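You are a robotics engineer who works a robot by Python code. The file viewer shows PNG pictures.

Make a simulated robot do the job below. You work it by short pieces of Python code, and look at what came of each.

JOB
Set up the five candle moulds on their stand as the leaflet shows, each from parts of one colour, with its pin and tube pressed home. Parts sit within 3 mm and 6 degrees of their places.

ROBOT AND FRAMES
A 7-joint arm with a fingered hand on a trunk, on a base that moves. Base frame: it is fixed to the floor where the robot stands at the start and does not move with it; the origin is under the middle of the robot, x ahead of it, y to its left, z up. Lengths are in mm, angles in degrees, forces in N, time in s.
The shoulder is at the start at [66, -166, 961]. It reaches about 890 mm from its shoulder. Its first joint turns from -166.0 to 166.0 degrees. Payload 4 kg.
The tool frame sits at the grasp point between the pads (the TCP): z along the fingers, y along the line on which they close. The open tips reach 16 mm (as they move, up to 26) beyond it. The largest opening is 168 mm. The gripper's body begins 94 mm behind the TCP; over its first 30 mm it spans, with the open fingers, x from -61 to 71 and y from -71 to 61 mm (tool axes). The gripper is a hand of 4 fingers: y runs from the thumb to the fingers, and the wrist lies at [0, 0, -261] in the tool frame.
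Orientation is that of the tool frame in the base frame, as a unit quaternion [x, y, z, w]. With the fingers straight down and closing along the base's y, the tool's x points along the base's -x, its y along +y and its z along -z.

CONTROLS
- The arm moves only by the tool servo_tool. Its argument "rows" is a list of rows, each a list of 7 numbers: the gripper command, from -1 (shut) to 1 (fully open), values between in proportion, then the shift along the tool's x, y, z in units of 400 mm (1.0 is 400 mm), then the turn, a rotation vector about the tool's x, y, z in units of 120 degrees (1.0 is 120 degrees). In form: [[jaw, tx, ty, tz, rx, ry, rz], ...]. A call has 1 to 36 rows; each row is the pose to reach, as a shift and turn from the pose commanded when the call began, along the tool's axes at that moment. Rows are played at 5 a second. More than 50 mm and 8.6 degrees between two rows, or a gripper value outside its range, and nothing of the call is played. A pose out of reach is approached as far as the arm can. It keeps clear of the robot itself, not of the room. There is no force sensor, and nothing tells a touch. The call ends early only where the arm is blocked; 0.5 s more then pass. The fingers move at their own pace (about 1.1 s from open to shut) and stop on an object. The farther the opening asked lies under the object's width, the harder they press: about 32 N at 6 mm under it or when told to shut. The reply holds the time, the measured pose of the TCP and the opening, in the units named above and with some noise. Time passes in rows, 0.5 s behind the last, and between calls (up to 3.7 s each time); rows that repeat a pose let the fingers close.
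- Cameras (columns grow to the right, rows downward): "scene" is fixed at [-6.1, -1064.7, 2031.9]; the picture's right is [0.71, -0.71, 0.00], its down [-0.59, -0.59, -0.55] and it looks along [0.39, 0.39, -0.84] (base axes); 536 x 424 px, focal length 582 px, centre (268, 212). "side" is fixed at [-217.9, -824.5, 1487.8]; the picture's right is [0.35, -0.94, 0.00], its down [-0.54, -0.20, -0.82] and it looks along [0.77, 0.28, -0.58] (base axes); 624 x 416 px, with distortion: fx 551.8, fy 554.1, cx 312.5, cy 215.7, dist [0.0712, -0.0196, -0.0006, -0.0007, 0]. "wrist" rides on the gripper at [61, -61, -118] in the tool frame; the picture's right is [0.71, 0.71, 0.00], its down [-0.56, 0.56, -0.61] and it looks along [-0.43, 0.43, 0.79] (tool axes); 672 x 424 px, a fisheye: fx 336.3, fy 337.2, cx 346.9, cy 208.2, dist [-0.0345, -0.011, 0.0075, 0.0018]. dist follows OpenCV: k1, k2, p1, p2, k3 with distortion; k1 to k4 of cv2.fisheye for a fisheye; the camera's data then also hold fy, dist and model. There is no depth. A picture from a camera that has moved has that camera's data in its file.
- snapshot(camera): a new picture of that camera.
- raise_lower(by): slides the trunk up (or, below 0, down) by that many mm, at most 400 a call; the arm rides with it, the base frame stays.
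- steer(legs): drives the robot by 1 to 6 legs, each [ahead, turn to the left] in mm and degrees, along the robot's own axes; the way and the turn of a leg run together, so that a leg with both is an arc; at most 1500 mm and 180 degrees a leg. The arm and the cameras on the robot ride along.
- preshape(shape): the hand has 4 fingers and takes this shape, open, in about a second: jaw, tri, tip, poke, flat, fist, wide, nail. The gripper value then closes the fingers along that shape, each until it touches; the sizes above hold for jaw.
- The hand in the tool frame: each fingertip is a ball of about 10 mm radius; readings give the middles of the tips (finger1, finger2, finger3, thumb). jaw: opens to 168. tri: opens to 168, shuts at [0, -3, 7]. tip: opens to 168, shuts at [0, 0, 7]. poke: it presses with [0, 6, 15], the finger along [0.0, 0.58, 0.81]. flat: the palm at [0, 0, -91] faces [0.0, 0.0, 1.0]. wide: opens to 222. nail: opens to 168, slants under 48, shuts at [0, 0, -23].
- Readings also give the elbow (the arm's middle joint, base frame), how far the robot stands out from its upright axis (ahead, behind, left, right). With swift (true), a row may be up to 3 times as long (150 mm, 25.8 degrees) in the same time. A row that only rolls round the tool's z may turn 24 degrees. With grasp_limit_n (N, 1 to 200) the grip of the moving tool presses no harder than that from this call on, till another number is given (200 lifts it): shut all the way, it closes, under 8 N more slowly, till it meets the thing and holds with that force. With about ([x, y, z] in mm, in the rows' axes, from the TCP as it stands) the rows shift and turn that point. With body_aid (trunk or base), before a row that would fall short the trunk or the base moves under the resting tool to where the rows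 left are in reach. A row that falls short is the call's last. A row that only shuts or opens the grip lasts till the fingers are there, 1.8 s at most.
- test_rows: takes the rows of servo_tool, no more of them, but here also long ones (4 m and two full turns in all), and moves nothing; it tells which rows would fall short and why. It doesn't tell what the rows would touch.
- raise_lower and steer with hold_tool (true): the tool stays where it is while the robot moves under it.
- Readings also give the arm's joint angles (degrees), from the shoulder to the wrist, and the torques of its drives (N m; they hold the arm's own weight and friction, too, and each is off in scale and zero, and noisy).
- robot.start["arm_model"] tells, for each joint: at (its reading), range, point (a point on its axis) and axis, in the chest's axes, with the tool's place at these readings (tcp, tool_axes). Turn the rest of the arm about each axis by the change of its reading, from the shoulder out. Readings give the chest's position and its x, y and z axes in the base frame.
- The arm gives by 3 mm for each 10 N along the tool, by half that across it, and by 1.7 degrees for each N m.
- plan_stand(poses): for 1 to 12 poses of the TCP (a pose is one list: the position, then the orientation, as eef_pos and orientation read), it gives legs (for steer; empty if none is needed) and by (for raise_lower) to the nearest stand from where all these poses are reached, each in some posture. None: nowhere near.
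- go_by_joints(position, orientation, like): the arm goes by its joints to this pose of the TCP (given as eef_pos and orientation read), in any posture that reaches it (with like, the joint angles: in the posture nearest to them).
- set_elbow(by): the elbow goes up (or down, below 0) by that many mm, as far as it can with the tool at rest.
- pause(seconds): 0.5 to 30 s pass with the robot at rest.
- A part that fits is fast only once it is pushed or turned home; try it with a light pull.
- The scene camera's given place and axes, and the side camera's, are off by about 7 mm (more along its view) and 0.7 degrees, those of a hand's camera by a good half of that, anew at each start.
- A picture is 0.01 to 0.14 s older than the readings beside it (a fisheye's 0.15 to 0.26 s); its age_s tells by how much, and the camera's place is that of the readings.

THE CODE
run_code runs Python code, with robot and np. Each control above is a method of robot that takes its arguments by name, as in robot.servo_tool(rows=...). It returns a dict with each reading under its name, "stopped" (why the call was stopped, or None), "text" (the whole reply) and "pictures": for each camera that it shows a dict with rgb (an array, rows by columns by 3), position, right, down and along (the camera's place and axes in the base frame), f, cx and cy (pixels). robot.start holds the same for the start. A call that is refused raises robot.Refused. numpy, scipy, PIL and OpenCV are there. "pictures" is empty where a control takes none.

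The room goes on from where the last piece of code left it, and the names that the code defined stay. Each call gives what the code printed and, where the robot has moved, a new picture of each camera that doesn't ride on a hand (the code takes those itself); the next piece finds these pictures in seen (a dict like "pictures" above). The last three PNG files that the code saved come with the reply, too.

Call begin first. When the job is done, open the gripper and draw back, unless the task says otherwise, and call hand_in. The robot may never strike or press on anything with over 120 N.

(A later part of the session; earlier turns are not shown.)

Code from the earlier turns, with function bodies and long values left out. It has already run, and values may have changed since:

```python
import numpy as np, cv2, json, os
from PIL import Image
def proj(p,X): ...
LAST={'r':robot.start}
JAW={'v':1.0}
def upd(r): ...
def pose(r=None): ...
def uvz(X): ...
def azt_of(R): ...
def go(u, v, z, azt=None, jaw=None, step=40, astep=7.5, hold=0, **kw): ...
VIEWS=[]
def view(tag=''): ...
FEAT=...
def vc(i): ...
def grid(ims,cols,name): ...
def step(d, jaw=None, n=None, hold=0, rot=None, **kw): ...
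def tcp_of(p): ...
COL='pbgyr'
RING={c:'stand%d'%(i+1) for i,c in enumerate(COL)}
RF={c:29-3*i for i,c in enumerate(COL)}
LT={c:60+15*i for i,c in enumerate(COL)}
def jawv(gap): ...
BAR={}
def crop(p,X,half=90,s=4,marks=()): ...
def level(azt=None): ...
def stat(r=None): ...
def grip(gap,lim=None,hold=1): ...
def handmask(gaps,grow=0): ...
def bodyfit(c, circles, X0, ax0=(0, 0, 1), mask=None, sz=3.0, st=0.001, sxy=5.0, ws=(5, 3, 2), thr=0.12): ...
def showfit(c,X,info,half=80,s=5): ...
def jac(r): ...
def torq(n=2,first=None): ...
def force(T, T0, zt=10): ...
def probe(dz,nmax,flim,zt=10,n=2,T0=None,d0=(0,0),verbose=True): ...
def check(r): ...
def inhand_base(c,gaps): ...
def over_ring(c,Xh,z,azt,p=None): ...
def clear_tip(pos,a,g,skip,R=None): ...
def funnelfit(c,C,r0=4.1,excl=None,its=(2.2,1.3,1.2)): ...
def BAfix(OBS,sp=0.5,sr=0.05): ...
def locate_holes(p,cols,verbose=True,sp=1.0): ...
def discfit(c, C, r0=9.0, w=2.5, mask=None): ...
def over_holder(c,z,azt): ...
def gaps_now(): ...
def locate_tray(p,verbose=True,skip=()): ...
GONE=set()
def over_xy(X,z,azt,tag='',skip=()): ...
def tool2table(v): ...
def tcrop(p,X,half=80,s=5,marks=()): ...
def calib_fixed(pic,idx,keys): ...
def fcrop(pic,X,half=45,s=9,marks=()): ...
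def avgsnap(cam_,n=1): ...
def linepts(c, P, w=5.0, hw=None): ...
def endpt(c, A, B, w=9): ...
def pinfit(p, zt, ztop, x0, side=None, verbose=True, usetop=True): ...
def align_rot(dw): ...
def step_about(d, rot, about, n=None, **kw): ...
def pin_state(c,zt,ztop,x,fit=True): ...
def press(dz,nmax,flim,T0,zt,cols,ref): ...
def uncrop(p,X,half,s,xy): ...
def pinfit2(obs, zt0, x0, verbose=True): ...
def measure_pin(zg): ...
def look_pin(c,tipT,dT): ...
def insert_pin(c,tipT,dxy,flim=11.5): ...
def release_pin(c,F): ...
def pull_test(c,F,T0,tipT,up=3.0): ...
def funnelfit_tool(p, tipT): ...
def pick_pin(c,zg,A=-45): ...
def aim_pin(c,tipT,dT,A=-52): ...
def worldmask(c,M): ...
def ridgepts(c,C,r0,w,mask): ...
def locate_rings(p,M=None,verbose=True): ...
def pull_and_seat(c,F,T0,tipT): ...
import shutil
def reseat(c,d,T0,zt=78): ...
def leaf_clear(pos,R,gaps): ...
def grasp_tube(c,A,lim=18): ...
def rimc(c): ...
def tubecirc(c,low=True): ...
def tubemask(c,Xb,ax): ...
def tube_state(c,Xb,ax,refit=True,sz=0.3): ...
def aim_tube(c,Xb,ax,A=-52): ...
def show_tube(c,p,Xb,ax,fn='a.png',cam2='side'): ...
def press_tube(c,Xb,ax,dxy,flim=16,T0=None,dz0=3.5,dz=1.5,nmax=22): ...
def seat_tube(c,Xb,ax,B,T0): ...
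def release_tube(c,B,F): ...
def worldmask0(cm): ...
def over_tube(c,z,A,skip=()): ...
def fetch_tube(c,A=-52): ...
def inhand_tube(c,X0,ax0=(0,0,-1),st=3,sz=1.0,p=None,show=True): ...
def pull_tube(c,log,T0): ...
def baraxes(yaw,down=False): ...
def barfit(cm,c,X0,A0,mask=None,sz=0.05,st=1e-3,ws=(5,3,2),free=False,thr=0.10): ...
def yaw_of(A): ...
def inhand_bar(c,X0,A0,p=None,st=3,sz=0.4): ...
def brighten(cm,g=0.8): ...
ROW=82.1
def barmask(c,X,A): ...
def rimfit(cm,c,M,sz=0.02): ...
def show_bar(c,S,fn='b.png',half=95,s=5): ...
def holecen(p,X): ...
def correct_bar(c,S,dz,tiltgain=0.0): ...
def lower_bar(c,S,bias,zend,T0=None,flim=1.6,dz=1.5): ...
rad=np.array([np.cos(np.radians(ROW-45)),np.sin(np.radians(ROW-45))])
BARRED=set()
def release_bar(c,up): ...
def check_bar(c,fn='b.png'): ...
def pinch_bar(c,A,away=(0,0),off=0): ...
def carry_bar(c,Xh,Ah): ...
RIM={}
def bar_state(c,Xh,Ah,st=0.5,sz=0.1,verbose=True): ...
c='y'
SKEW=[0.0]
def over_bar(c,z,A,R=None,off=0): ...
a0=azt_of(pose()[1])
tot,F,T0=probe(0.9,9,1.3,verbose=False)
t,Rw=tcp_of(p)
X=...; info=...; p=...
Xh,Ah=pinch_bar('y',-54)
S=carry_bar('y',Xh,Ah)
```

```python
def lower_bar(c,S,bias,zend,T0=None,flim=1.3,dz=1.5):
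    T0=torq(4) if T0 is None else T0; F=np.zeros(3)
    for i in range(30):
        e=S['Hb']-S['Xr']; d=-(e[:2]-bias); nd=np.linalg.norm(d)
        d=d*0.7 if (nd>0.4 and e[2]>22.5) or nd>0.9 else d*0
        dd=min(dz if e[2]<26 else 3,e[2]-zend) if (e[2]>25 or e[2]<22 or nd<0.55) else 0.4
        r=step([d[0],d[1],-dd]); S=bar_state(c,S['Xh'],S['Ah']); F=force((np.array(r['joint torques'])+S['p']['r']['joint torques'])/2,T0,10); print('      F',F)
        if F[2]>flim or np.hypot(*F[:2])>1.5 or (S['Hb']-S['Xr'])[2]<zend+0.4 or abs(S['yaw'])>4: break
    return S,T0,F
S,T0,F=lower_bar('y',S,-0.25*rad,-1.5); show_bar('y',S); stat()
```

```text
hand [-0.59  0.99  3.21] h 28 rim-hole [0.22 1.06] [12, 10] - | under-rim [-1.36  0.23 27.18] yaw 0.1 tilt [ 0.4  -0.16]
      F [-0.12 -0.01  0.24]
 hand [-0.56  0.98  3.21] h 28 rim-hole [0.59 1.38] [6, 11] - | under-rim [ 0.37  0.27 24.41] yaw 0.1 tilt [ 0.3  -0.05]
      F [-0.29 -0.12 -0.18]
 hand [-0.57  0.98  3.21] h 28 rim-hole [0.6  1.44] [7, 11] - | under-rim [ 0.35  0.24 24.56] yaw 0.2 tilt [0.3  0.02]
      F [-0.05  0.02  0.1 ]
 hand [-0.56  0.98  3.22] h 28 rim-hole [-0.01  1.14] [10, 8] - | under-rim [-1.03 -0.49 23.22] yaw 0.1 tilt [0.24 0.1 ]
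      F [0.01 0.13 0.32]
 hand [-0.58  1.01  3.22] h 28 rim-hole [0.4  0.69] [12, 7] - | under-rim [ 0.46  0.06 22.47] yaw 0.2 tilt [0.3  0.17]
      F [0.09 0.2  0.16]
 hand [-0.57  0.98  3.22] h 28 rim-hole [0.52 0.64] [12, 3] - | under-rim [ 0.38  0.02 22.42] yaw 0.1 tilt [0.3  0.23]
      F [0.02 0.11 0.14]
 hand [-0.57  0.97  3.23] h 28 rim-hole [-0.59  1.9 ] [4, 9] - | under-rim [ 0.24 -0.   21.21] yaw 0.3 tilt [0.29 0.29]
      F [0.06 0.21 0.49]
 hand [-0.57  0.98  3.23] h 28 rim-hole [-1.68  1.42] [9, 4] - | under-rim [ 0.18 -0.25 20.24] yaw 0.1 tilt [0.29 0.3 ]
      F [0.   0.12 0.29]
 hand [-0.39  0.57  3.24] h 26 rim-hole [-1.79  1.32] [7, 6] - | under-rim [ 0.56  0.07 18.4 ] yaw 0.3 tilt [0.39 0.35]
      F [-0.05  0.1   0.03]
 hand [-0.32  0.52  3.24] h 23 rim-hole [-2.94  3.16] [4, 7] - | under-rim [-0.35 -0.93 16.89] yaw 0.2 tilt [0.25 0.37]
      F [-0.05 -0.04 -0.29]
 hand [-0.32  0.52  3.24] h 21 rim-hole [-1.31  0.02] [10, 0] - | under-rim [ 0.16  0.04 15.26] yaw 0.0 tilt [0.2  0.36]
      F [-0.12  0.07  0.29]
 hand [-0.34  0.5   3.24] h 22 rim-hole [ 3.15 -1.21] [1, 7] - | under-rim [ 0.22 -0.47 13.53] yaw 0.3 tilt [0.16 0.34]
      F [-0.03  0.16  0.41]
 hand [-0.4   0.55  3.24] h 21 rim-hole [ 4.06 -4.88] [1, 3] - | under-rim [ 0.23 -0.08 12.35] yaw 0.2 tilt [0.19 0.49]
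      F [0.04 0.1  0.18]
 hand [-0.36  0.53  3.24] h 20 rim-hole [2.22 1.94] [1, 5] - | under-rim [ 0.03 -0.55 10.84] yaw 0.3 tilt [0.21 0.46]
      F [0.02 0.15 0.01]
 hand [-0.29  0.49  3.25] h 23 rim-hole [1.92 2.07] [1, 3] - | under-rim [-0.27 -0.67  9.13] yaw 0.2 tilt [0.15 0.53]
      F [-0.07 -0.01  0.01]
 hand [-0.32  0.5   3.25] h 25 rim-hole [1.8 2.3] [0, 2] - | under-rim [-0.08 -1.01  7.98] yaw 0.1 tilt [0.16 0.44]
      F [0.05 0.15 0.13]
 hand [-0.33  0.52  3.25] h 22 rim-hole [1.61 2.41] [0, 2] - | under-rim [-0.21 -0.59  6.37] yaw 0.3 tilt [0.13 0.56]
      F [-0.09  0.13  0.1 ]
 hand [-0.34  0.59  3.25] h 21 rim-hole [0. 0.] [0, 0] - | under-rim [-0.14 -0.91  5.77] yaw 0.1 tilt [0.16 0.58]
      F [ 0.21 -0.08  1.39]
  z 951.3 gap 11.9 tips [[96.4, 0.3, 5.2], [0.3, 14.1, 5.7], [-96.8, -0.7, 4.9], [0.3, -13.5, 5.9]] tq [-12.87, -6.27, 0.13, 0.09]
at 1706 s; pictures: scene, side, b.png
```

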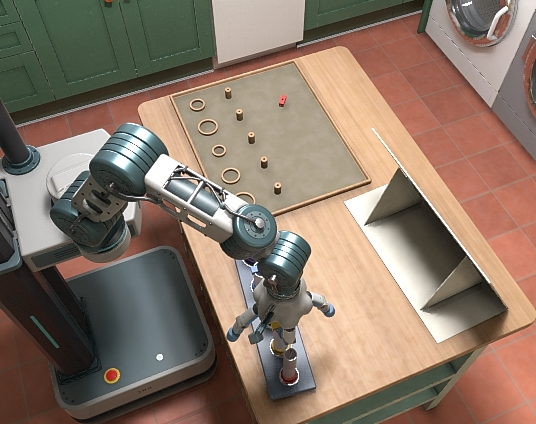

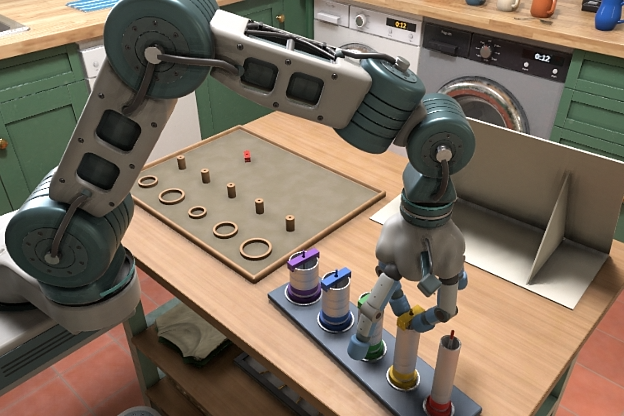

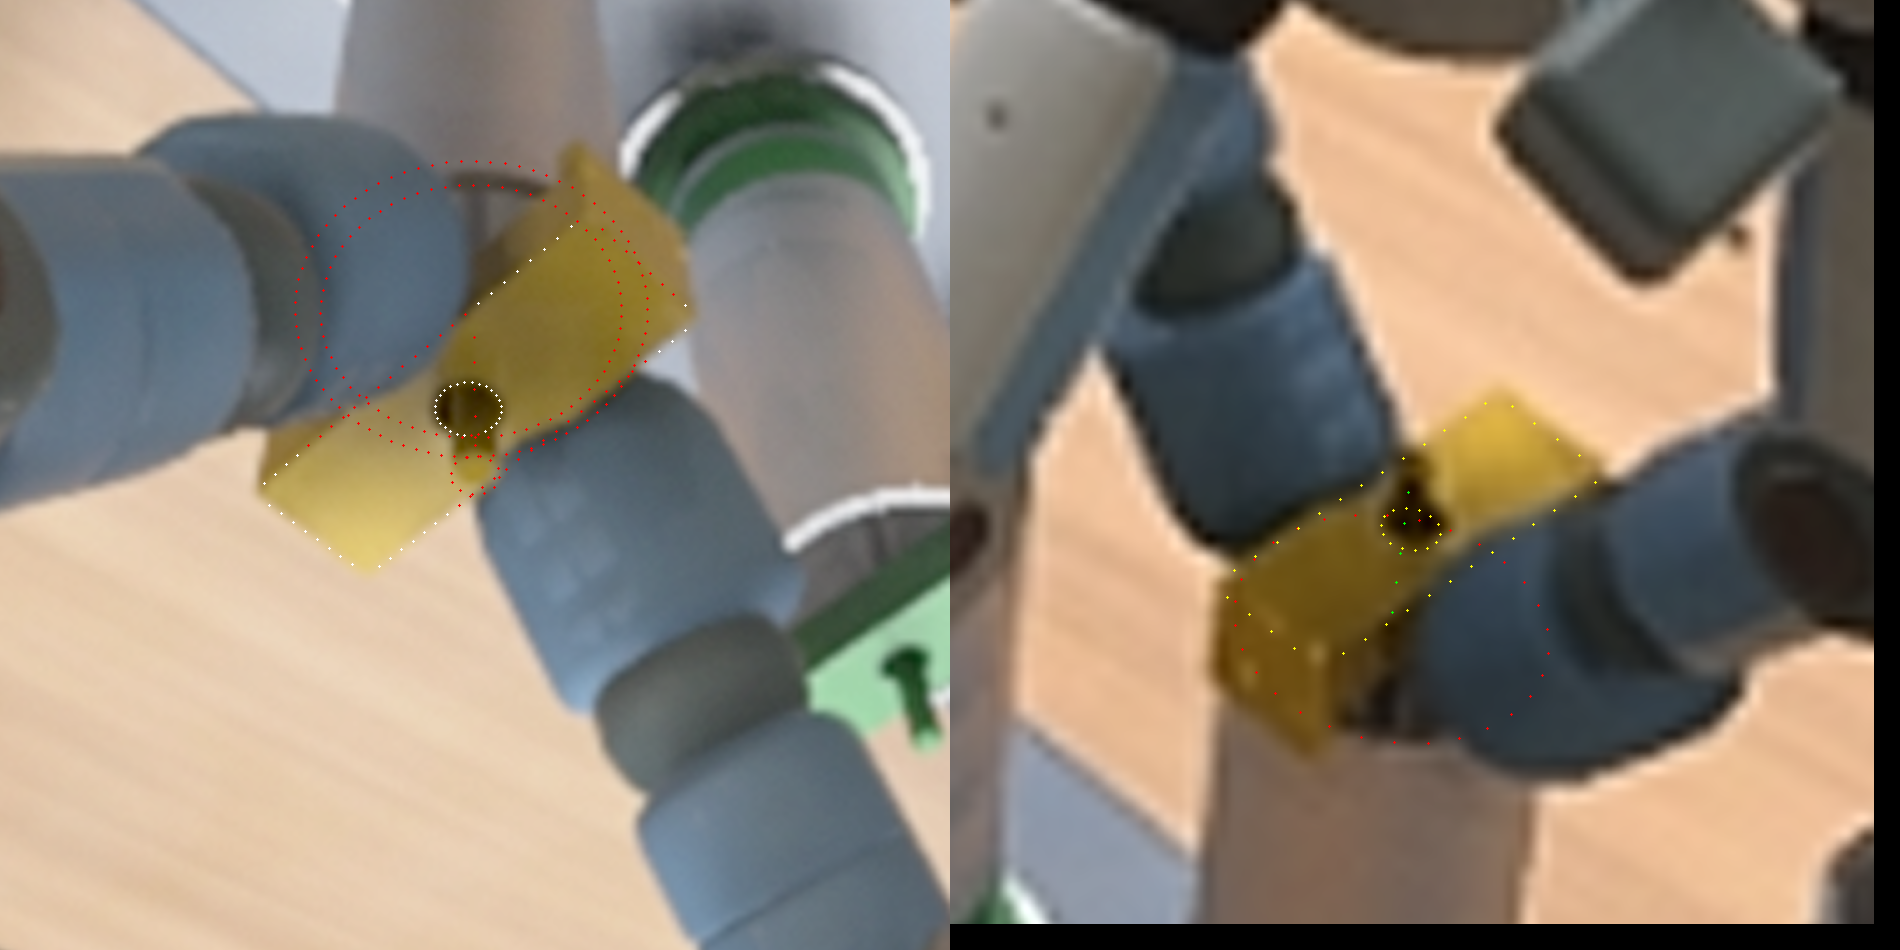

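```python
X,A=release_bar('y',0.8)
```

```text
z 951.8 gap 11.4 tips [[111.0, -0.4, -3.0], [0.2, 14.1, 7.0], [-110.9, -0.2, -2.9], [-0.3, -14.6, 7.0]] tq [-12.56, -6.69, 0.08, 0.05] 
  z 951.1 gap 17.5 tips [[113.8, -0.4, -4.5], [-0.1, 19.5, 6.8], [-114.0, 0.3, -4.6], [0.1, -17.8, 7.2]] tq [-13.51, -6.59, 0.16, 0.02] 
[-0.08  0.44 -1.48]
  z 955.9 gap 25.0 tips [[123.4, -0.1, -12.8], [-0.2, 21.5, 6.3], [-124.2, -0.5, -13.2], [0.0, -23.3, 6.9]] tq [-13.47, -6.63, 0.11, 0.0] 
  locate {'1': 12, '2': 20, '3': 9, '4': 49, '5': 50} mad 0.13 dp [ 0.84  0.56 -0.08]
bar [  0.2    1.93 941.5 ] yaw err 1.2 [(16, 24, -0.06), (14, 14, -0.09), (0, 0, None), (8, 8, -0.07), (24, 27, -0.19)]
at 1712 s; pictures: scene, side, b.png
```

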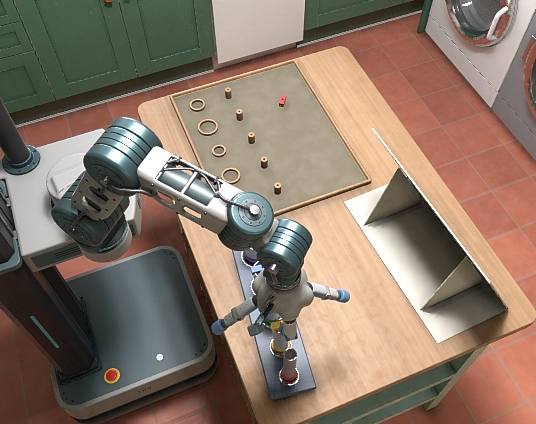

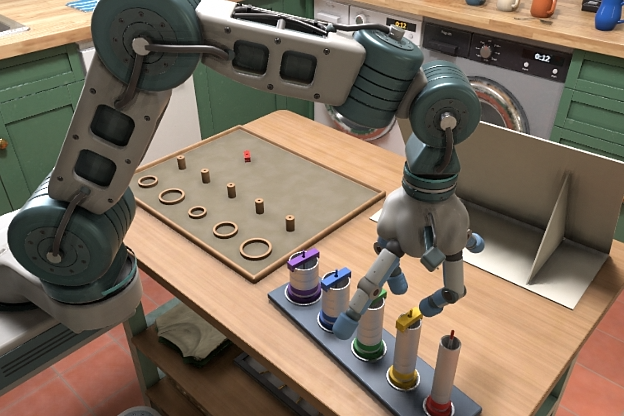

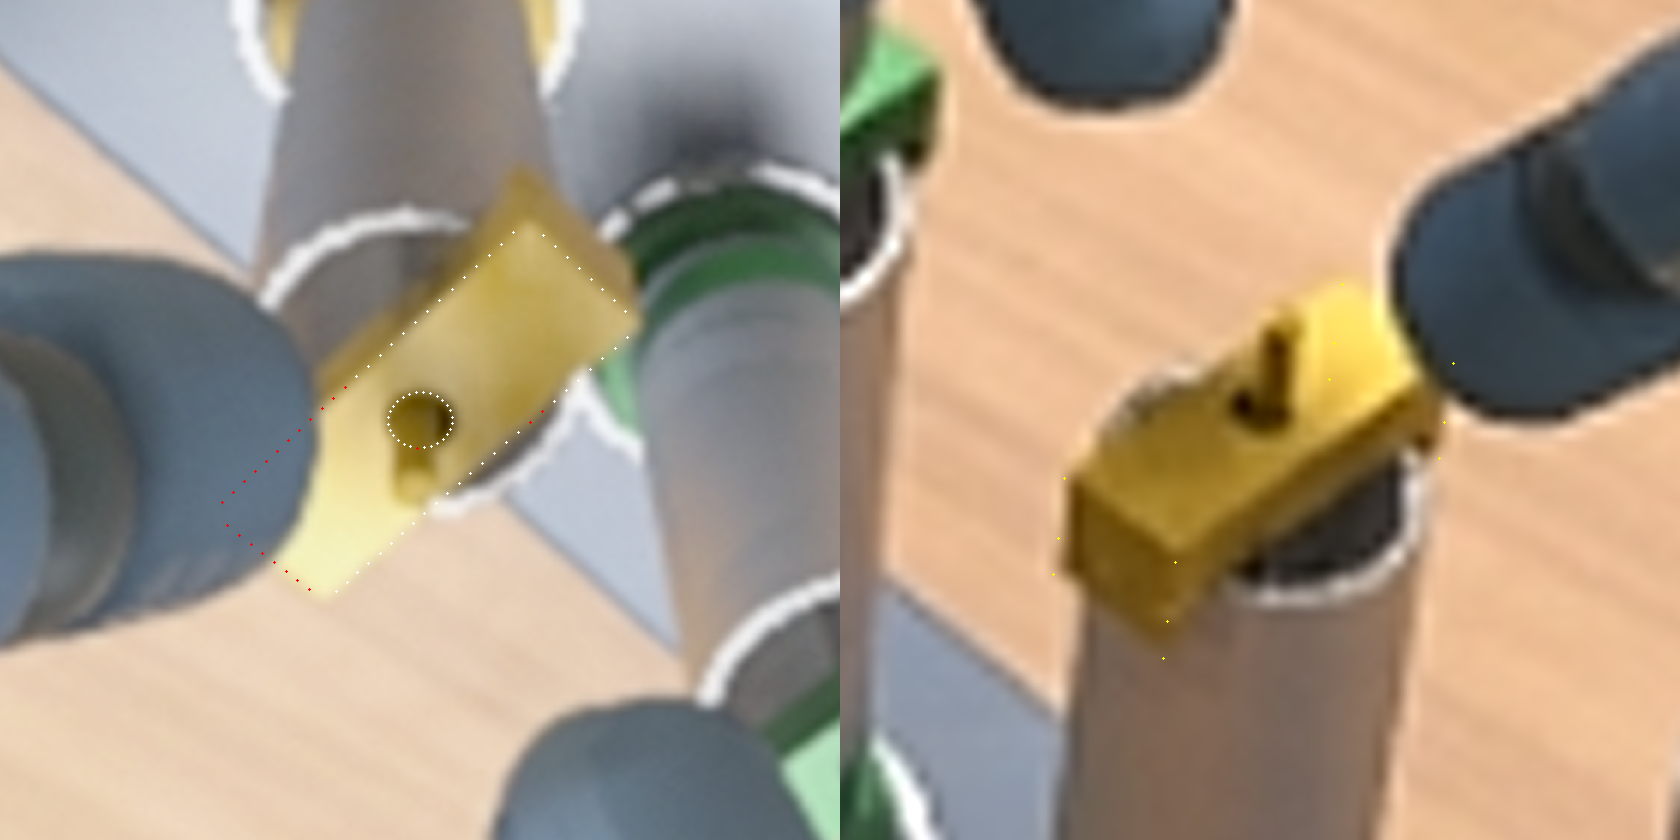

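```python
c='r'; X=FEAT['rbar']; t=uvz(pose()[0]); check(step([0,0,1025-t[2]],n=3,jaw=jawv(26))); check(go(660,-450,1025,70)); check(go(780,-200,1010,22)); check(go(X[0],X[1],940,-38)); check(step([0,0,-78],n=4))
for z in (838,826):
    p,X,d,rot,info=over_bar(c,z,-38); assert np.hypot(*d[:2])<5; check(step(d,rot=rot,n=3))
Xh,Ah=pinch_bar('r',-38); shutil.copy('b.png','c.png')
assert 8<LAST['r']['finger_gap']<15 and abs(Xh[0])<2
S=carry_bar('r',Xh,Ah); print(np.array(RIM['r']).reshape(-1,3)-FEAT['rhole'])
```

```text
tray ['ghol'] dp [-0.06  0.27 -0.11] max res px 0.1
 bar at [901.83 107.56 819.46] yaw 52.0 [(15, 16), (26, 26), (6, 7), (0, 0), (28, 28)] tcp [899.71 107.36 863.72] need [  2.12   0.21 -25.72] rot [-0.4   0.1  -0.19]
  tray ['ghol'] dp [ 0.27  0.41 -1.43] max res px 0.2
 bar at [901.69 107.43 819.46] yaw 52.1 [(8, 11), (24, 26), (4, 7), (7, 8), (23, 28)] tcp [901.53 108.08 837.77] need [  0.17  -0.65 -11.77] rot [ 0.06 -0.1  -0.1 ]
  tray ['ghol'] dp [ 0.18  0.43 -1.21] max res px 0.2
 bar at [902.25 107.35 819.46] yaw 52.3 [(24, 26), (19, 21), (5, 8), (8, 8), (25, 28)] tcp [901.74 107.94 826.33] need [ 0.5  -0.59 -0.33] rot [ 0.08 -0.04  0.11]
down 4.0 [ 0.09 -0.45  2.15]
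  tray ['ghol'] dp [-0.   -0.07  0.07] max res px 0.0
 bar at [902.36 107.47 819.46] yaw 52.2 [(22, 26), (20, 20), (8, 8), (8, 8), (28, 28)] tcp [902.66 107.23 822.93] need [-0.3   0.24  1.07] rot [ 0.03 -0.1   0.07]
[ 0.01 -0.38  3.47]
  z 822.5 gap 23.7 tips [[122.1, 0.3, -10.8], [0.3, 19.8, 6.5], [-121.9, 0.0, -10.8], [0.1, -20.8, 5.2]] tq [-17.15, -6.31, -0.02, 0.12] 
  z 858.7 gap 11.6 tips [[96.8, 0.1, 5.5], [-0.2, 16.4, 6.8], [-96.8, 0.3, 5.1], [0.3, -13.0, 6.6]] tq [-16.09, -6.66, 0.05, 0.16] 
 in hand [-0.34  1.51  3.47] yaw 0.5 normal [-0.46  0.17] [(6, 10, 0.05), (6, 7, 0.36), (0, 0, None), (8, 8, 0.13), (26, 28, 0.01)]
 hand [-0.68  1.61  3.48] h 28 rim-hole [-0.4   0.36] [39, 20] + | under-rim [ 1.72  1.92 47.4 ] yaw -0.9 tilt [0.29 0.07]
 hand [-0.68  1.62  3.48] h 28 rim-hole [-0.05  0.43] [23, 7] - | under-rim [ 1.3  -0.1  36.28] yaw -0.0 tilt [0.32 0.03]
 hand [-0.68  1.62  3.48] h 28 rim-hole [0.08 0.64] [7, 8] - | under-rim [-0.42  0.1  28.51] yaw 0.0 tilt [0.37 0.04]
[[ -0.4    0.36 111.74]]
at 1747 s; pictures: scene, side, c.png, b.png
```

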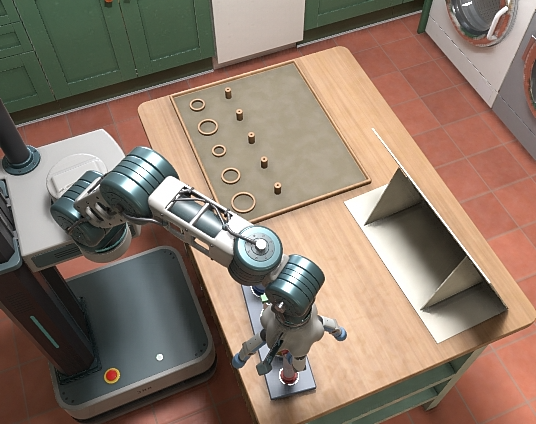

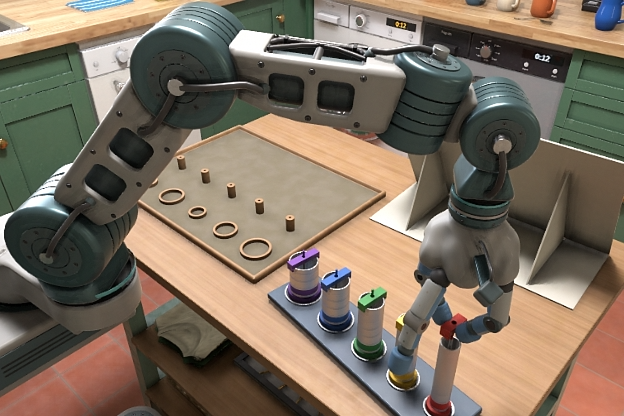

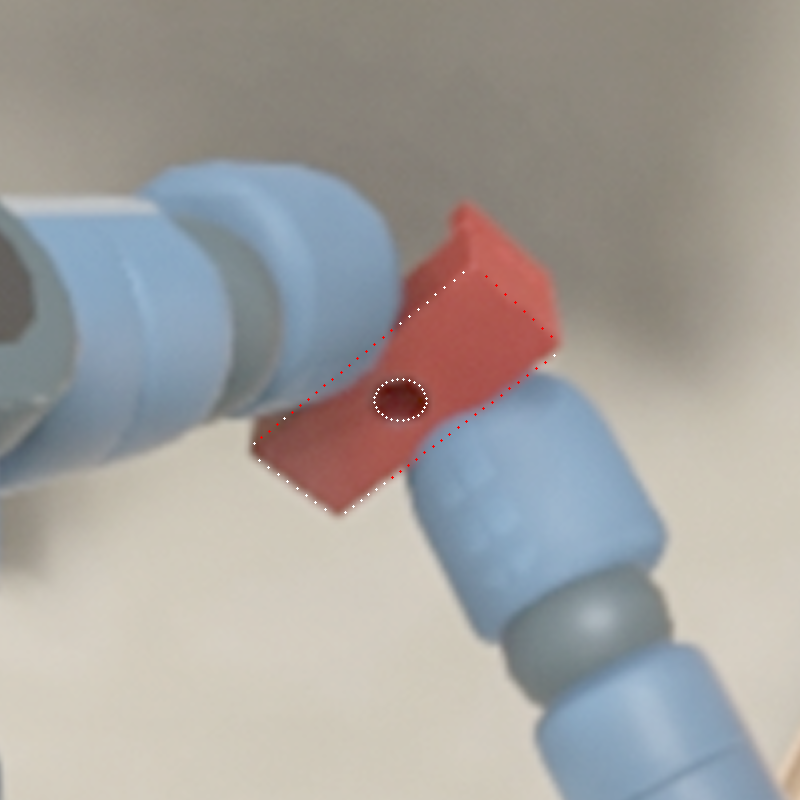

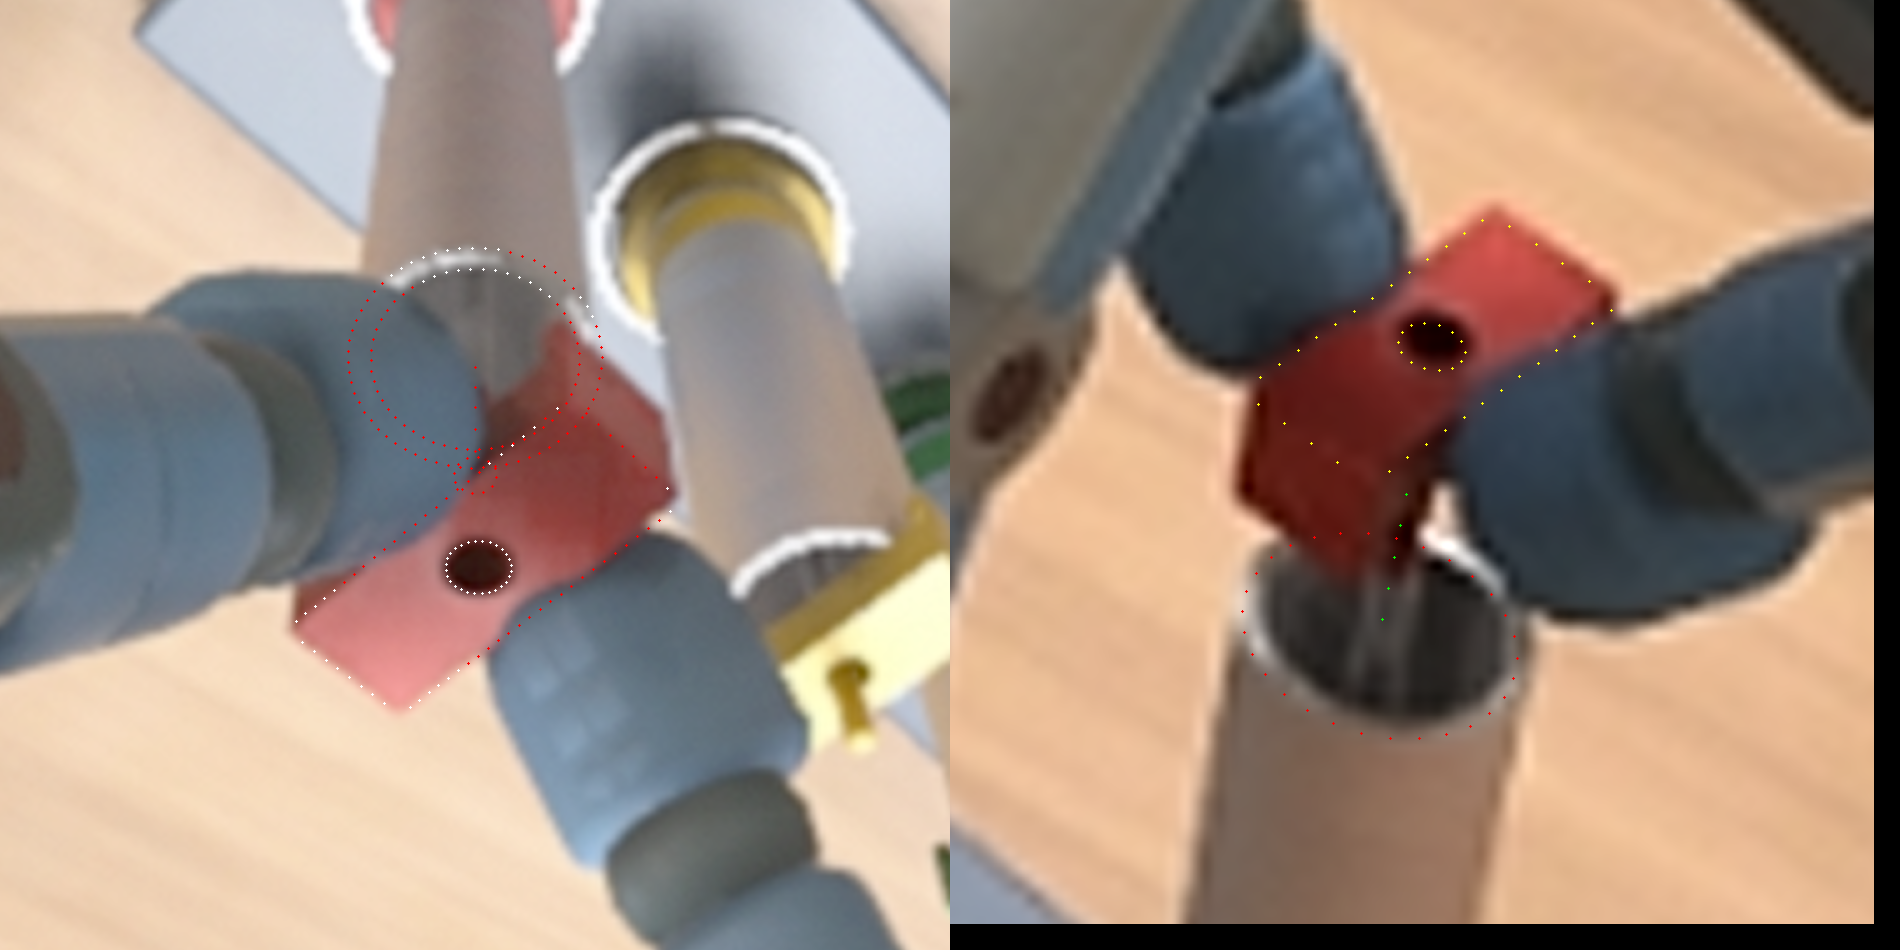

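```python
RIM['r']=[np.array([*(FEAT['rhole'][:2]+[-0.18,0.43]),948.5])]
S=bar_state('r',S['Xh'],S['Ah'])
S,T0,F=lower_bar('r',S,-0.2*rad,-1.5,flim=1.2); show_bar('r',S); stat()
```

```text
hand [-0.69  1.61  3.48] h 28 rim-hole [0.07 0.77] [9, 8] - | under-rim [-0.54  0.23 28.32] yaw 0.1 tilt [0.35 0.08]
 hand [-0.72  0.95  3.48] h 27 rim-hole [-2.44  2.48] [10, 5] - | under-rim [-0.79 -0.63 25.62] yaw 0.1 tilt [0.31 0.11]
      F [0.02 0.1  0.04]
 hand [-0.71  0.97  3.48] h 27 rim-hole [-2.3   1.93] [11, 6] - | under-rim [ 0.06 -1.08 24.5 ] yaw -0.0 tilt [0.3  0.15]
      F [-0.14  0.14 -0.23]
 hand [-0.56  0.92  3.49] h 23 rim-hole [-3.47  2.71] [6, 8] - | under-rim [-0.46 -0.2  24.07] yaw 0.2 tilt [0.37 0.12]
      F [-0.08  0.24  0.43]
 hand [-0.56  0.89  3.49] h 23 rim-hole [-2.53  1.64] [9, 2] - | under-rim [-0.27  0.73 22.27] yaw 0.5 tilt [0.3  0.12]
      F [-0.19  0.1   0.24]
 hand [-0.57  0.86  3.49] h 23 rim-hole [-3.33  2.28] [6, 5] - | under-rim [-0.19  0.53 22.13] yaw 0.7 tilt [0.32 0.12]
      F [-0.24  0.07  0.26]
 hand [-0.97  2.41  3.49] h 28 rim-hole [-2.56  1.99] [6, 2] - | under-rim [ 0.46  1.79 20.52] yaw 0.2 tilt [0.31 0.21]
      F [0.03 0.09 0.37]
 hand [-0.96  2.44  3.49] h 28 rim-hole [-2.28  1.46] [8, 2] - | under-rim [ 0.19  0.61 19.59] yaw -0.2 tilt [0.27 0.28]
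      F [-0.23  0.01  0.17]
 hand [-0.62  1.23  3.5 ] h 27 rim-hole [-4.2   2.55] [5, 5] - | under-rim [-0.38 -0.64 18.01] yaw 0.3 tilt [0.25 0.25]
      F [-0.01 -0.01 -0.24]
 hand [-0.6   1.35  3.5 ] h 20 rim-hole [-4.28  3.08] [5, 5] - | under-rim [-0.2  -0.67 16.8 ] yaw 0.4 tilt [0.16 0.26]
      F [-0.15 -0.02  0.3 ]
 hand [-0.56  1.41  3.49] h 28 rim-hole [1.57 1.61] [1, 3] - | under-rim [-0.28 -0.99 15.07] yaw 0.2 tilt [0.03 0.24]
      F [-0.09  0.23  0.44]
 hand [-0.8   1.47  3.49] h 27 rim-hole [1.53 2.06] [0, 2] - | under-rim [-0.92 -0.75 13.77] yaw 0.2 tilt [0.11 0.25]
      F [-0.04  0.11  0.05]
 hand [-0.63  1.47  3.49] h 27 rim-hole [1.8  0.85] [0, 2] - | under-rim [ 0.16 -0.5  12.56] yaw 0.1 tilt [0.02 0.19]
      F [-0.06  0.05  0.08]
 hand [-0.63  1.41  3.5 ] h 19 rim-hole [-0.  0.] [0, 0] - | under-rim [-0.32 -0.45 11.21] yaw 0.3 tilt [0.12 0.22]
      F [-0.21 -0.23 -0.09]
 hand [-0.63  1.39  3.5 ] h 21 rim-hole [0. 0.] [0, 0] - | under-rim [-0.25 -0.73  9.56] yaw 0.2 tilt [0.05 0.19]
      F [-0.04  0.07 -0.16]
 hand [-0.59  1.35  3.5 ] h 23 rim-hole [0. 0.] [0, 0] - | under-rim [-0.11 -0.45  7.87] yaw 0.3 tilt [0.03 0.26]
      F [-0.1   0.06  0.09]
 hand [-0.67  2.01  3.5 ] h 25 rim-hole [0. 0.] [0, 0] - | under-rim [0.39 0.22 5.12] yaw -0.1 tilt [0.06 0.24]
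      F [ 0.02 -0.02  0.  ]
 hand [-0.63  1.89  3.51] h 23 rim-hole [0. 0.] [0, 0] - | under-rim [ 0.09 -0.09  5.02] yaw -0.1 tilt [0.16 0.23]
      F [-0.    0.03 -0.09]
 hand [-0.6   1.89  3.51] h 24 rim-hole [0. 0.] [0, 0] - | under-rim [ 0.01 -0.1   3.83] yaw -0.3 tilt [0.14 0.29]
      F [-0.09  0.19  1.23]
  z 963.7 gap 10.6 tips [[96.8, 0.1, 5.5], [-0.2, 15.2, 5.4], [-96.8, 0.3, 5.1], [0.5, -12.8, 6.1]] tq [-14.69, -6.59, 0.07, 0.04]
at 1768 s; pictures: scene, side, b.png
```

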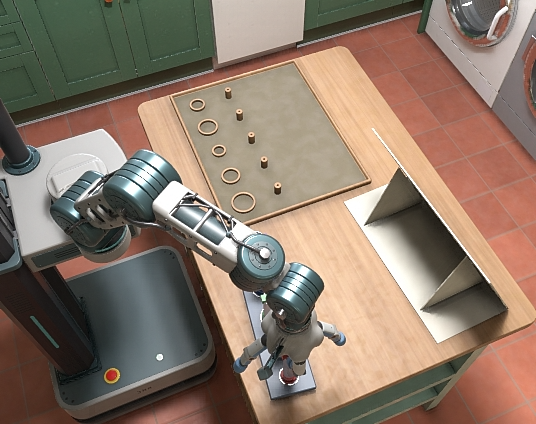

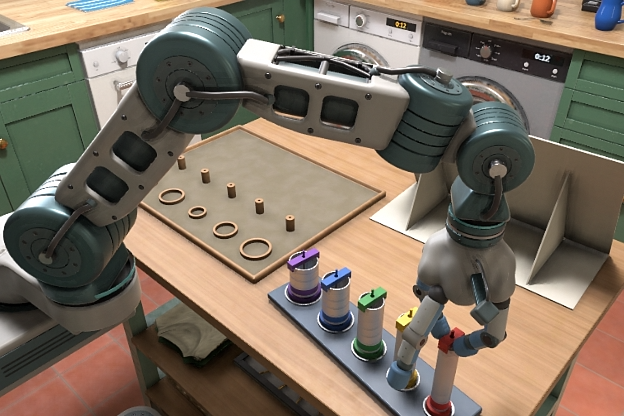

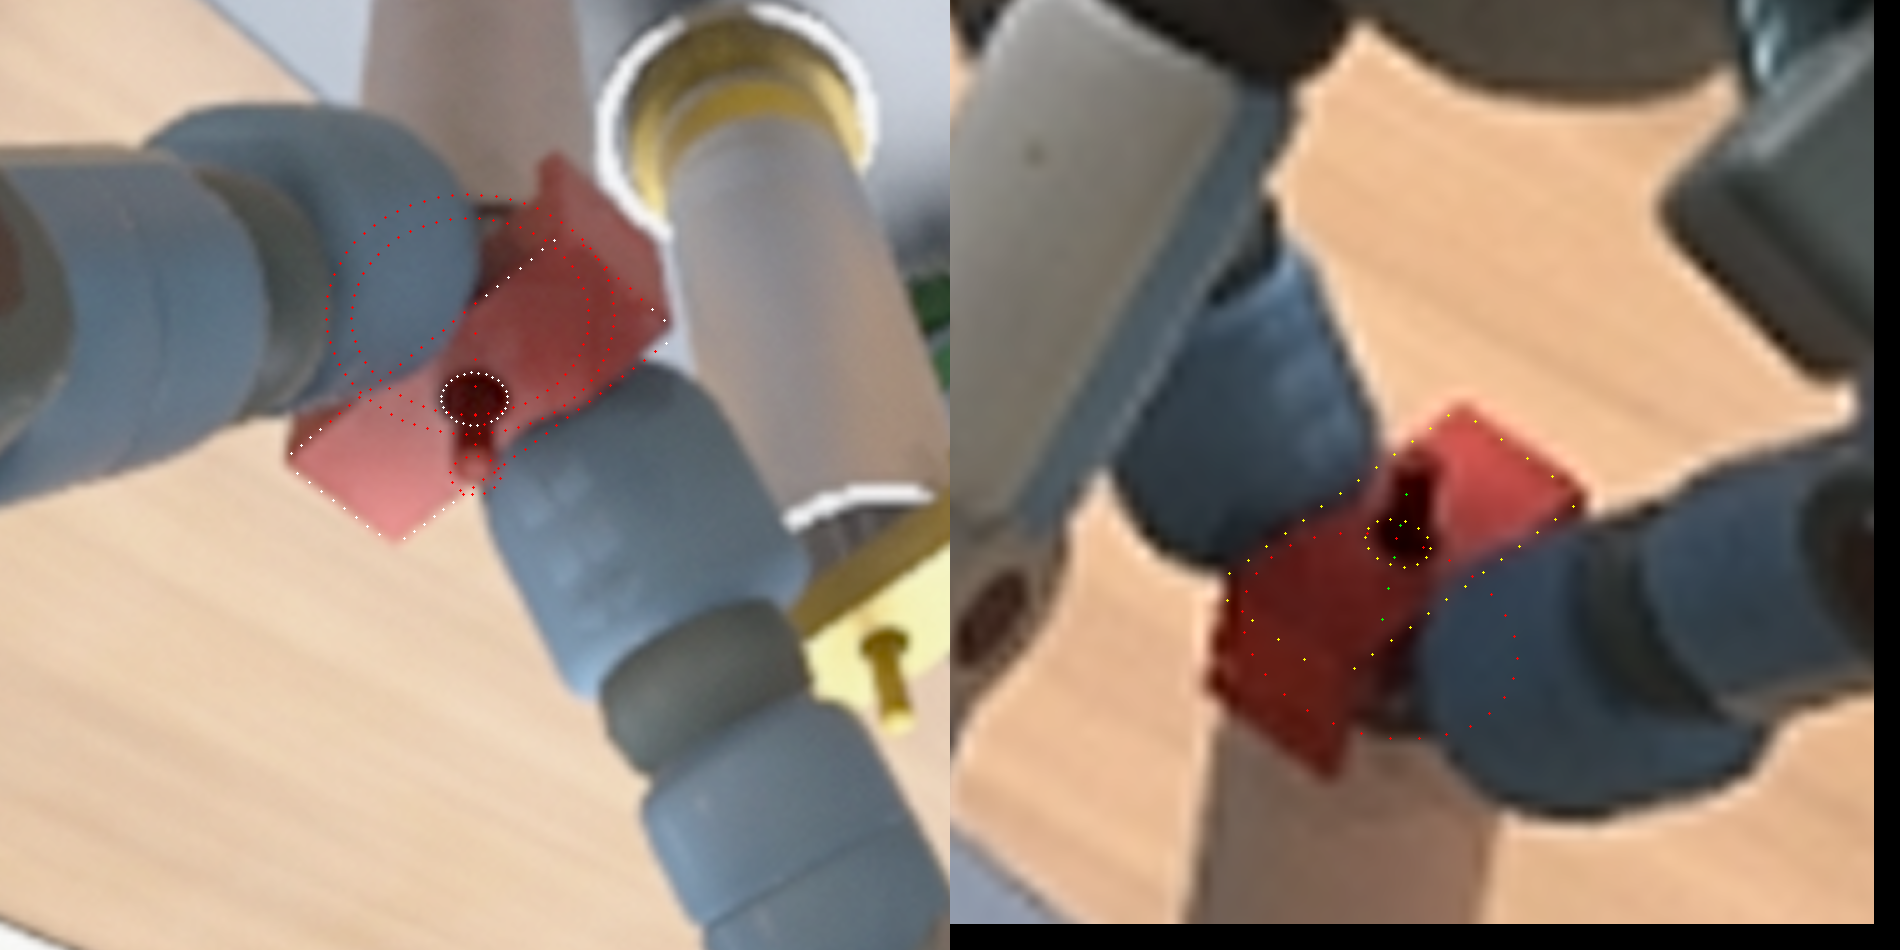

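```python
step([0,0,1.0]); T0=torq(2); grip(4,2,hold=0); grip(23); print(force(torq(1),T0)); step([0,0,5]); grip(28); t=uvz(pose()[0]); check(step([0,0,948.5+52-t[2]],n=3)); BARRED.add('r'); GONE.add('rbar')
X,A=check_bar('r')
```

```text
z 965.9 gap 11.4 tips [[105.5, -0.8, 2.3], [-0.2, 15.2, 5.4], [-104.5, -0.8, 1.2], [-0.6, -14.1, 7.2]] tq [-15.15, -6.93, 0.1, 0.04] 
  z 965.9 gap 22.5 tips [[123.3, -0.2, -12.2], [0.0, 19.6, 6.2], [-121.9, 0.3, -12.4], [0.1, -20.8, 7.2]] tq [-15.24, -6.66, 0.07, 0.04] 
[-0.01  0.04  0.78]
  z 969.4 gap 28.1 tips [[124.5, -0.2, -12.7], [0.7, 22.5, 5.3], [-123.8, 0.6, -12.3], [0.3, -24.2, 6.7]] tq [-15.24, -6.87, 0.09, 0.01] 
  locate {'1': 0, '2': 13, '3': 0, '4': 26, '5': 48} mad 0.17 dp [ 0.87  0.38 -0.16]
bar [ -0.27  -0.1  956.5 ] yaw err 0.8 [(9, 26, 0.29), (14, 14, 0.13), (1, 1, -0.66), (8, 8, 0.21), (24, 28, -0.23)]
at 1774 s; pictures: scene, side, b.png
```

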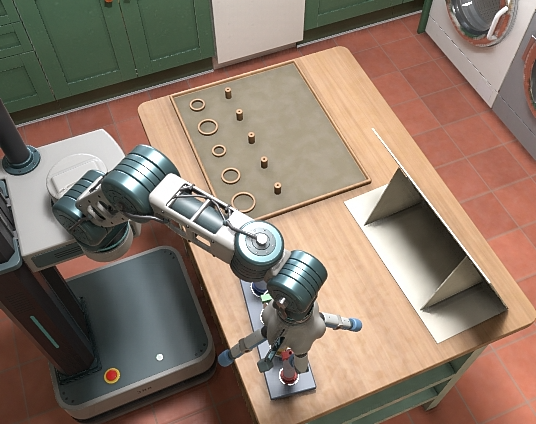

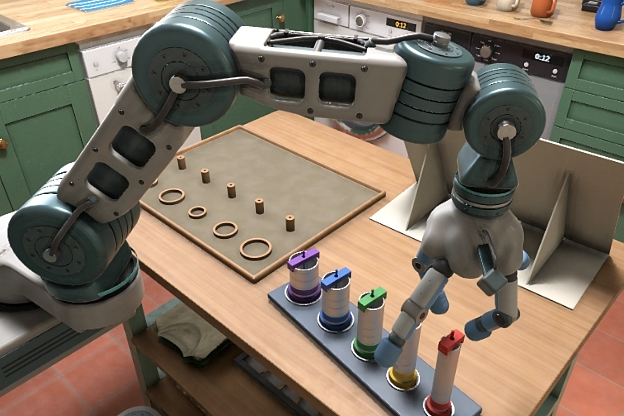

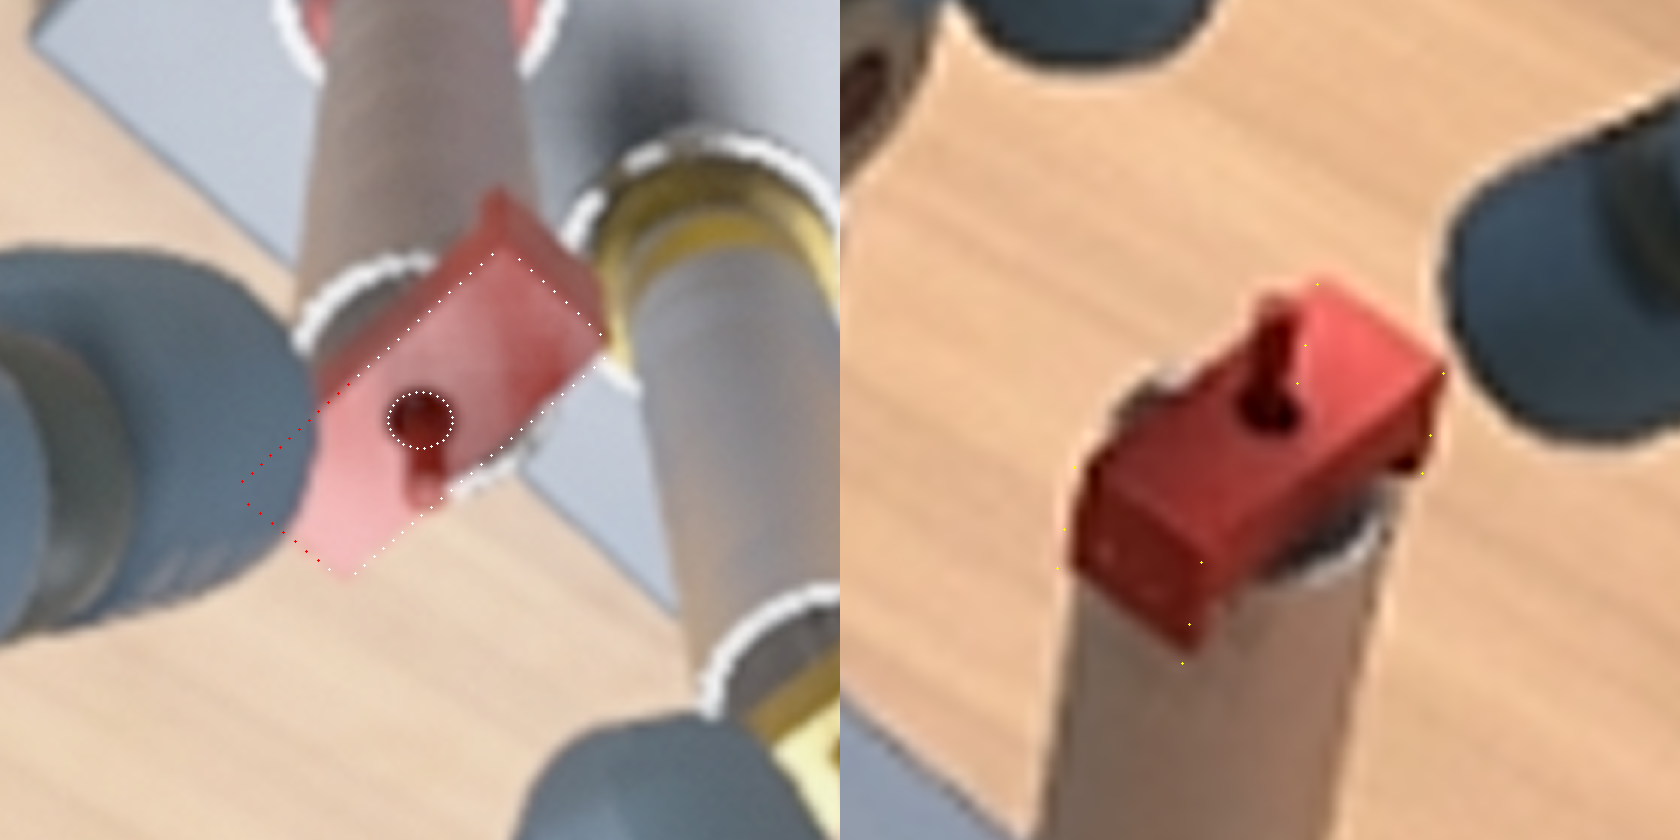

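```python
t=uvz(pose()[0]); check(step([0,0,1035-t[2]],n=3)); check(go(620,-560,1035,60)); r=upd(robot.preshape(shape='jaw')); JAW['v']=1.0
SV=[]
for (u,v,z,a) in [(590,-600,1025,38),(605,-480,1020,38),(620,-370,1010,38)]:
    check(go(u,v,z,a)); p=view('survey'); locate_rings(p); SV.append(p)
check(go(660,-400,1030,-50))
for (u,v,z,a) in [(650,-375,1010,-135),(635,-485,1020,-135),(615,-600,1025,-135)]:
    check(go(u,v,z,a)); p=view('survey'); locate_rings(p); SV.append(p)
grid([p['rgb'] for p in SV],3,'a.png')
res={c:[] for c in COL}; M=handmask((168,168),2)
for p in SV:
    cm=vc(p)
    for c in COL:
        Hh=FEAT[c+'hole']; top=np.array([Hh[0],Hh[1],836.5+LT[c]]); q=proj(cm,top)[0]
        if abs(cm['position'][1]-Hh[1])>85 or not(5<q[0]<667 and 5<q[1]<380): continue
        X,A,ib=barfit(cm,c,top,baraxes(ROW-90),M,sz=0.05,st=0.01,ws=(7,5,3,2))
        Xt,at,it=bodyfit(cm,[tubecirc(c)[2],(RF[c],0,1)],[Hh[0],Hh[1],828.5],(0,0,1),M,sz=0.02,st=1e-3,ws=(4,3,2))
        T=FEAT[RING[c]]; res[c].append((p,X,A,Xt)); print(c,p['id'],'bar',(X-T)[:2],'yaw %.1f'%((yaw_of(A)-(ROW-90)+90)%180-90),[x[0] for x in ib['n']],'foot',(Xt-T)[:2],[x[0] for x in it['n']])
```

```text
locate {'1': 0, '2': 0, '3': 20, '4': 37, '5': 37} mad 0.15 dp [0.46 0.26 0.22]
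  locate {'1': 11, '2': 27, '3': 23, '4': 22, '5': 17} mad 0.12 dp [-0.11 -0.28  0.12]
  locate {'1': 37, '2': 39, '3': 30, '4': 0, '5': 0} mad 0.15 dp [ 0.11 -0.69 -0.36]
  locate {'1': 31, '2': 38, '3': 38, '4': 0, '5': 0} mad 0.10 dp [-0.66 -0.1  -0.79]
  locate {'1': 30, '2': 48, '3': 49, '4': 33, '5': 11} mad 0.12 dp [-0.74  1.03  0.05]
  locate {'1': 0, '2': 0, '3': 46, '4': 50, '5': 44} mad 0.13 dp [-0.41  0.69 -0.16]
y 601 bar [0.36 1.61] yaw 1.7 [20, 24, 8, 1, 23] foot [-3.14 -0.84] [2, 34]
r 601 bar [-0.29 -0.82] yaw 0.9 [0, 20, 8, 8, 18] foot [-2.86  1.4 ] [3, 34]
b 602 bar [-0.52  0.67] yaw 0.9 [24, 25, 8, 8, 26] foot [-3.06 -1.83] [5, 33]
g 602 bar [-0.14 -0.23] yaw 0.5 [17, 25, 8, 8, 23] foot [-2.87  0.69] [3, 33]
p 603 bar [ 0.82 -0.06] yaw -0.1 [25, 20, 8, 8, 24] foot [ 1.06 -1.24] [29, 18]
b 603 bar [-0.59  0.05] yaw 0.5 [18, 24, 8, 7, 25] foot [-1.5   0.31] [22, 14]
p 604 bar [-0.43  0.33] yaw -0.6 [24, 17, 8, 8, 27] foot [ 2.63 -1.18] [8, 36]
b 604 bar [-1.84  0.37] yaw 0.9 [1, 25, 5, 8, 17] foot [3.55 1.51] [10, 37]
b 605 bar [-1.82  0.87] yaw 0.9 [26, 25, 8, 8, 24] foot [-0.86  0.42] [33, 21]
g 605 bar [-1.45  0.22] yaw 1.0 [14, 24, 8, 8, 23] foot [-1.21  0.05] [36, 23]
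y 605 bar [-1.57  0.88] yaw 0.6 [2, 19, 8, 8, 20] foot [-0.67  0.68] [28, 20]
y 606 bar [-1.45  1.54] yaw 0.8 [24, 24, 0, 6, 24] foot [-0.78  0.48] [31, 25]
r 606 bar [-1.84 -0.87] yaw 0.6 [0, 26, 0, 8, 13] foot [3.81 1.43] [12, 35]
at 1792 s; pictures: scene, side
```

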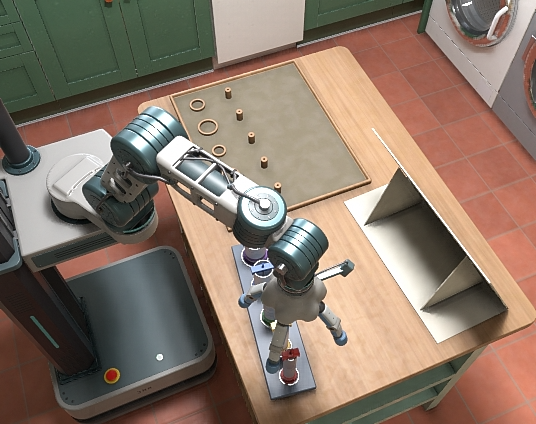

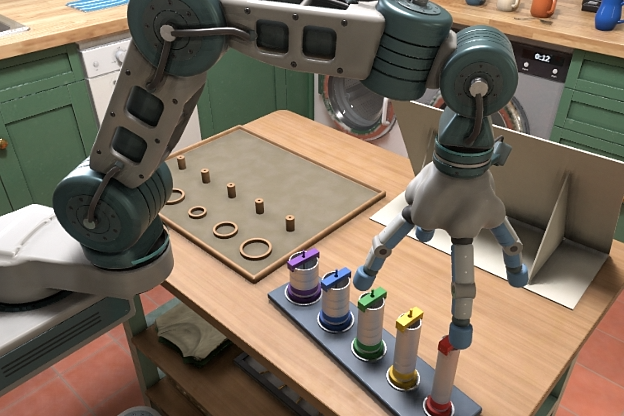

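```python
ims=[]
for c in COL:
    T=FEAT[RING[c]]; out=[]
    for p,X,A,_ in res[c]:
        cm=vc(p); Hh=FEAT[c+'hole']
        Xt,at,it=bodyfit(cm,[tubecirc(c)[2]],[Hh[0],Hh[1],828.5],(0,0,1),M,sz=0.02,st=1e-3,ws=(4,3,2)); out.append(((Xt-T)[:2].round(1).tolist(),it['n'][0][0]))
    print(c,out)
    for p,X,A,_ in (res[c][0],res[c][-1]):
        ims.append(crop(p,[T[0],T[1],828+LT[c]*0.65],100,2))
grid(ims[0::2]+ims[1::2],5,'b.png')
print([(v['id'],v['tag']) for v in VIEWS[:60] if v['tag']][:60])
import glob; print(glob.glob('*.png'))
```

```text
p [([1.2, -0.6], 31), ([0.6, -0.2], 33)]
b [([-0.2, 0.4], 31), ([-0.7, 0.2], 30), ([-0.5, 0.6], 35), ([-0.7, 0.6], 34)]
g [([-1.2, -0.3], 33), ([-1.1, -0.0], 36)]
y [([-0.3, 0.7], 32), ([-0.7, 0.5], 27), ([-0.8, 0.5], 30)]
r [([-0.8, -0.2], 24), ([-0.9, -0.2], 27)]
[(0, 'tray'), (1, 'tray'), (2, 'tray'), (3, 'tray'), (4, 'tray'), (5, 'tray'), (6, 'tray'), (7, 'stand'), (8, 'stand'), (9, 'stand'), (10, 'stand'), (11, 'stand'), (12, 'stand'), (13, 'stand'), (14, 'tilt'), (15, 'tilt'), (16, 'tilt'), (17, 'tilt'), (18, 'tilt'), (19, 'tilt'), (20, 'tilt'), (21, 'test'), (22, 'test'), (23, 'test'), (24, 'test'), (25, 'test'), (26, 'test'), (27, 'test'), (28, 'test'), (29, 'test'), (30, 'test'), (31, 'test'), (32, 'test'), (33, 'test'), (34, 'bbase'), (35, 'bbase'), (36, 'relook'), (37, 'bbase'), (38, 'bbase'), (39, 'bbase'), (41, 'held'), (42, 'ring'), (43, 'ring'), (44, 'ring'), (45, 'seat'), (46, 'check'), (47, 'check'), (48, 'check'), (49, 'pbase'), (50, 'pbase'), (51, 'pbase'), (52, 'pbase'), (53, 'held'), (54, 'ring'), (55, 'ring'), (56, 'low'), (57, 'check'), (58, 'gbase'), (59, 'gbase')]
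['sc0.png', 'a.png', 'c.png', 'si0.png', 'w0.png', 'td.png', 'b.png']
at 1792 s; pictures: b.png
```

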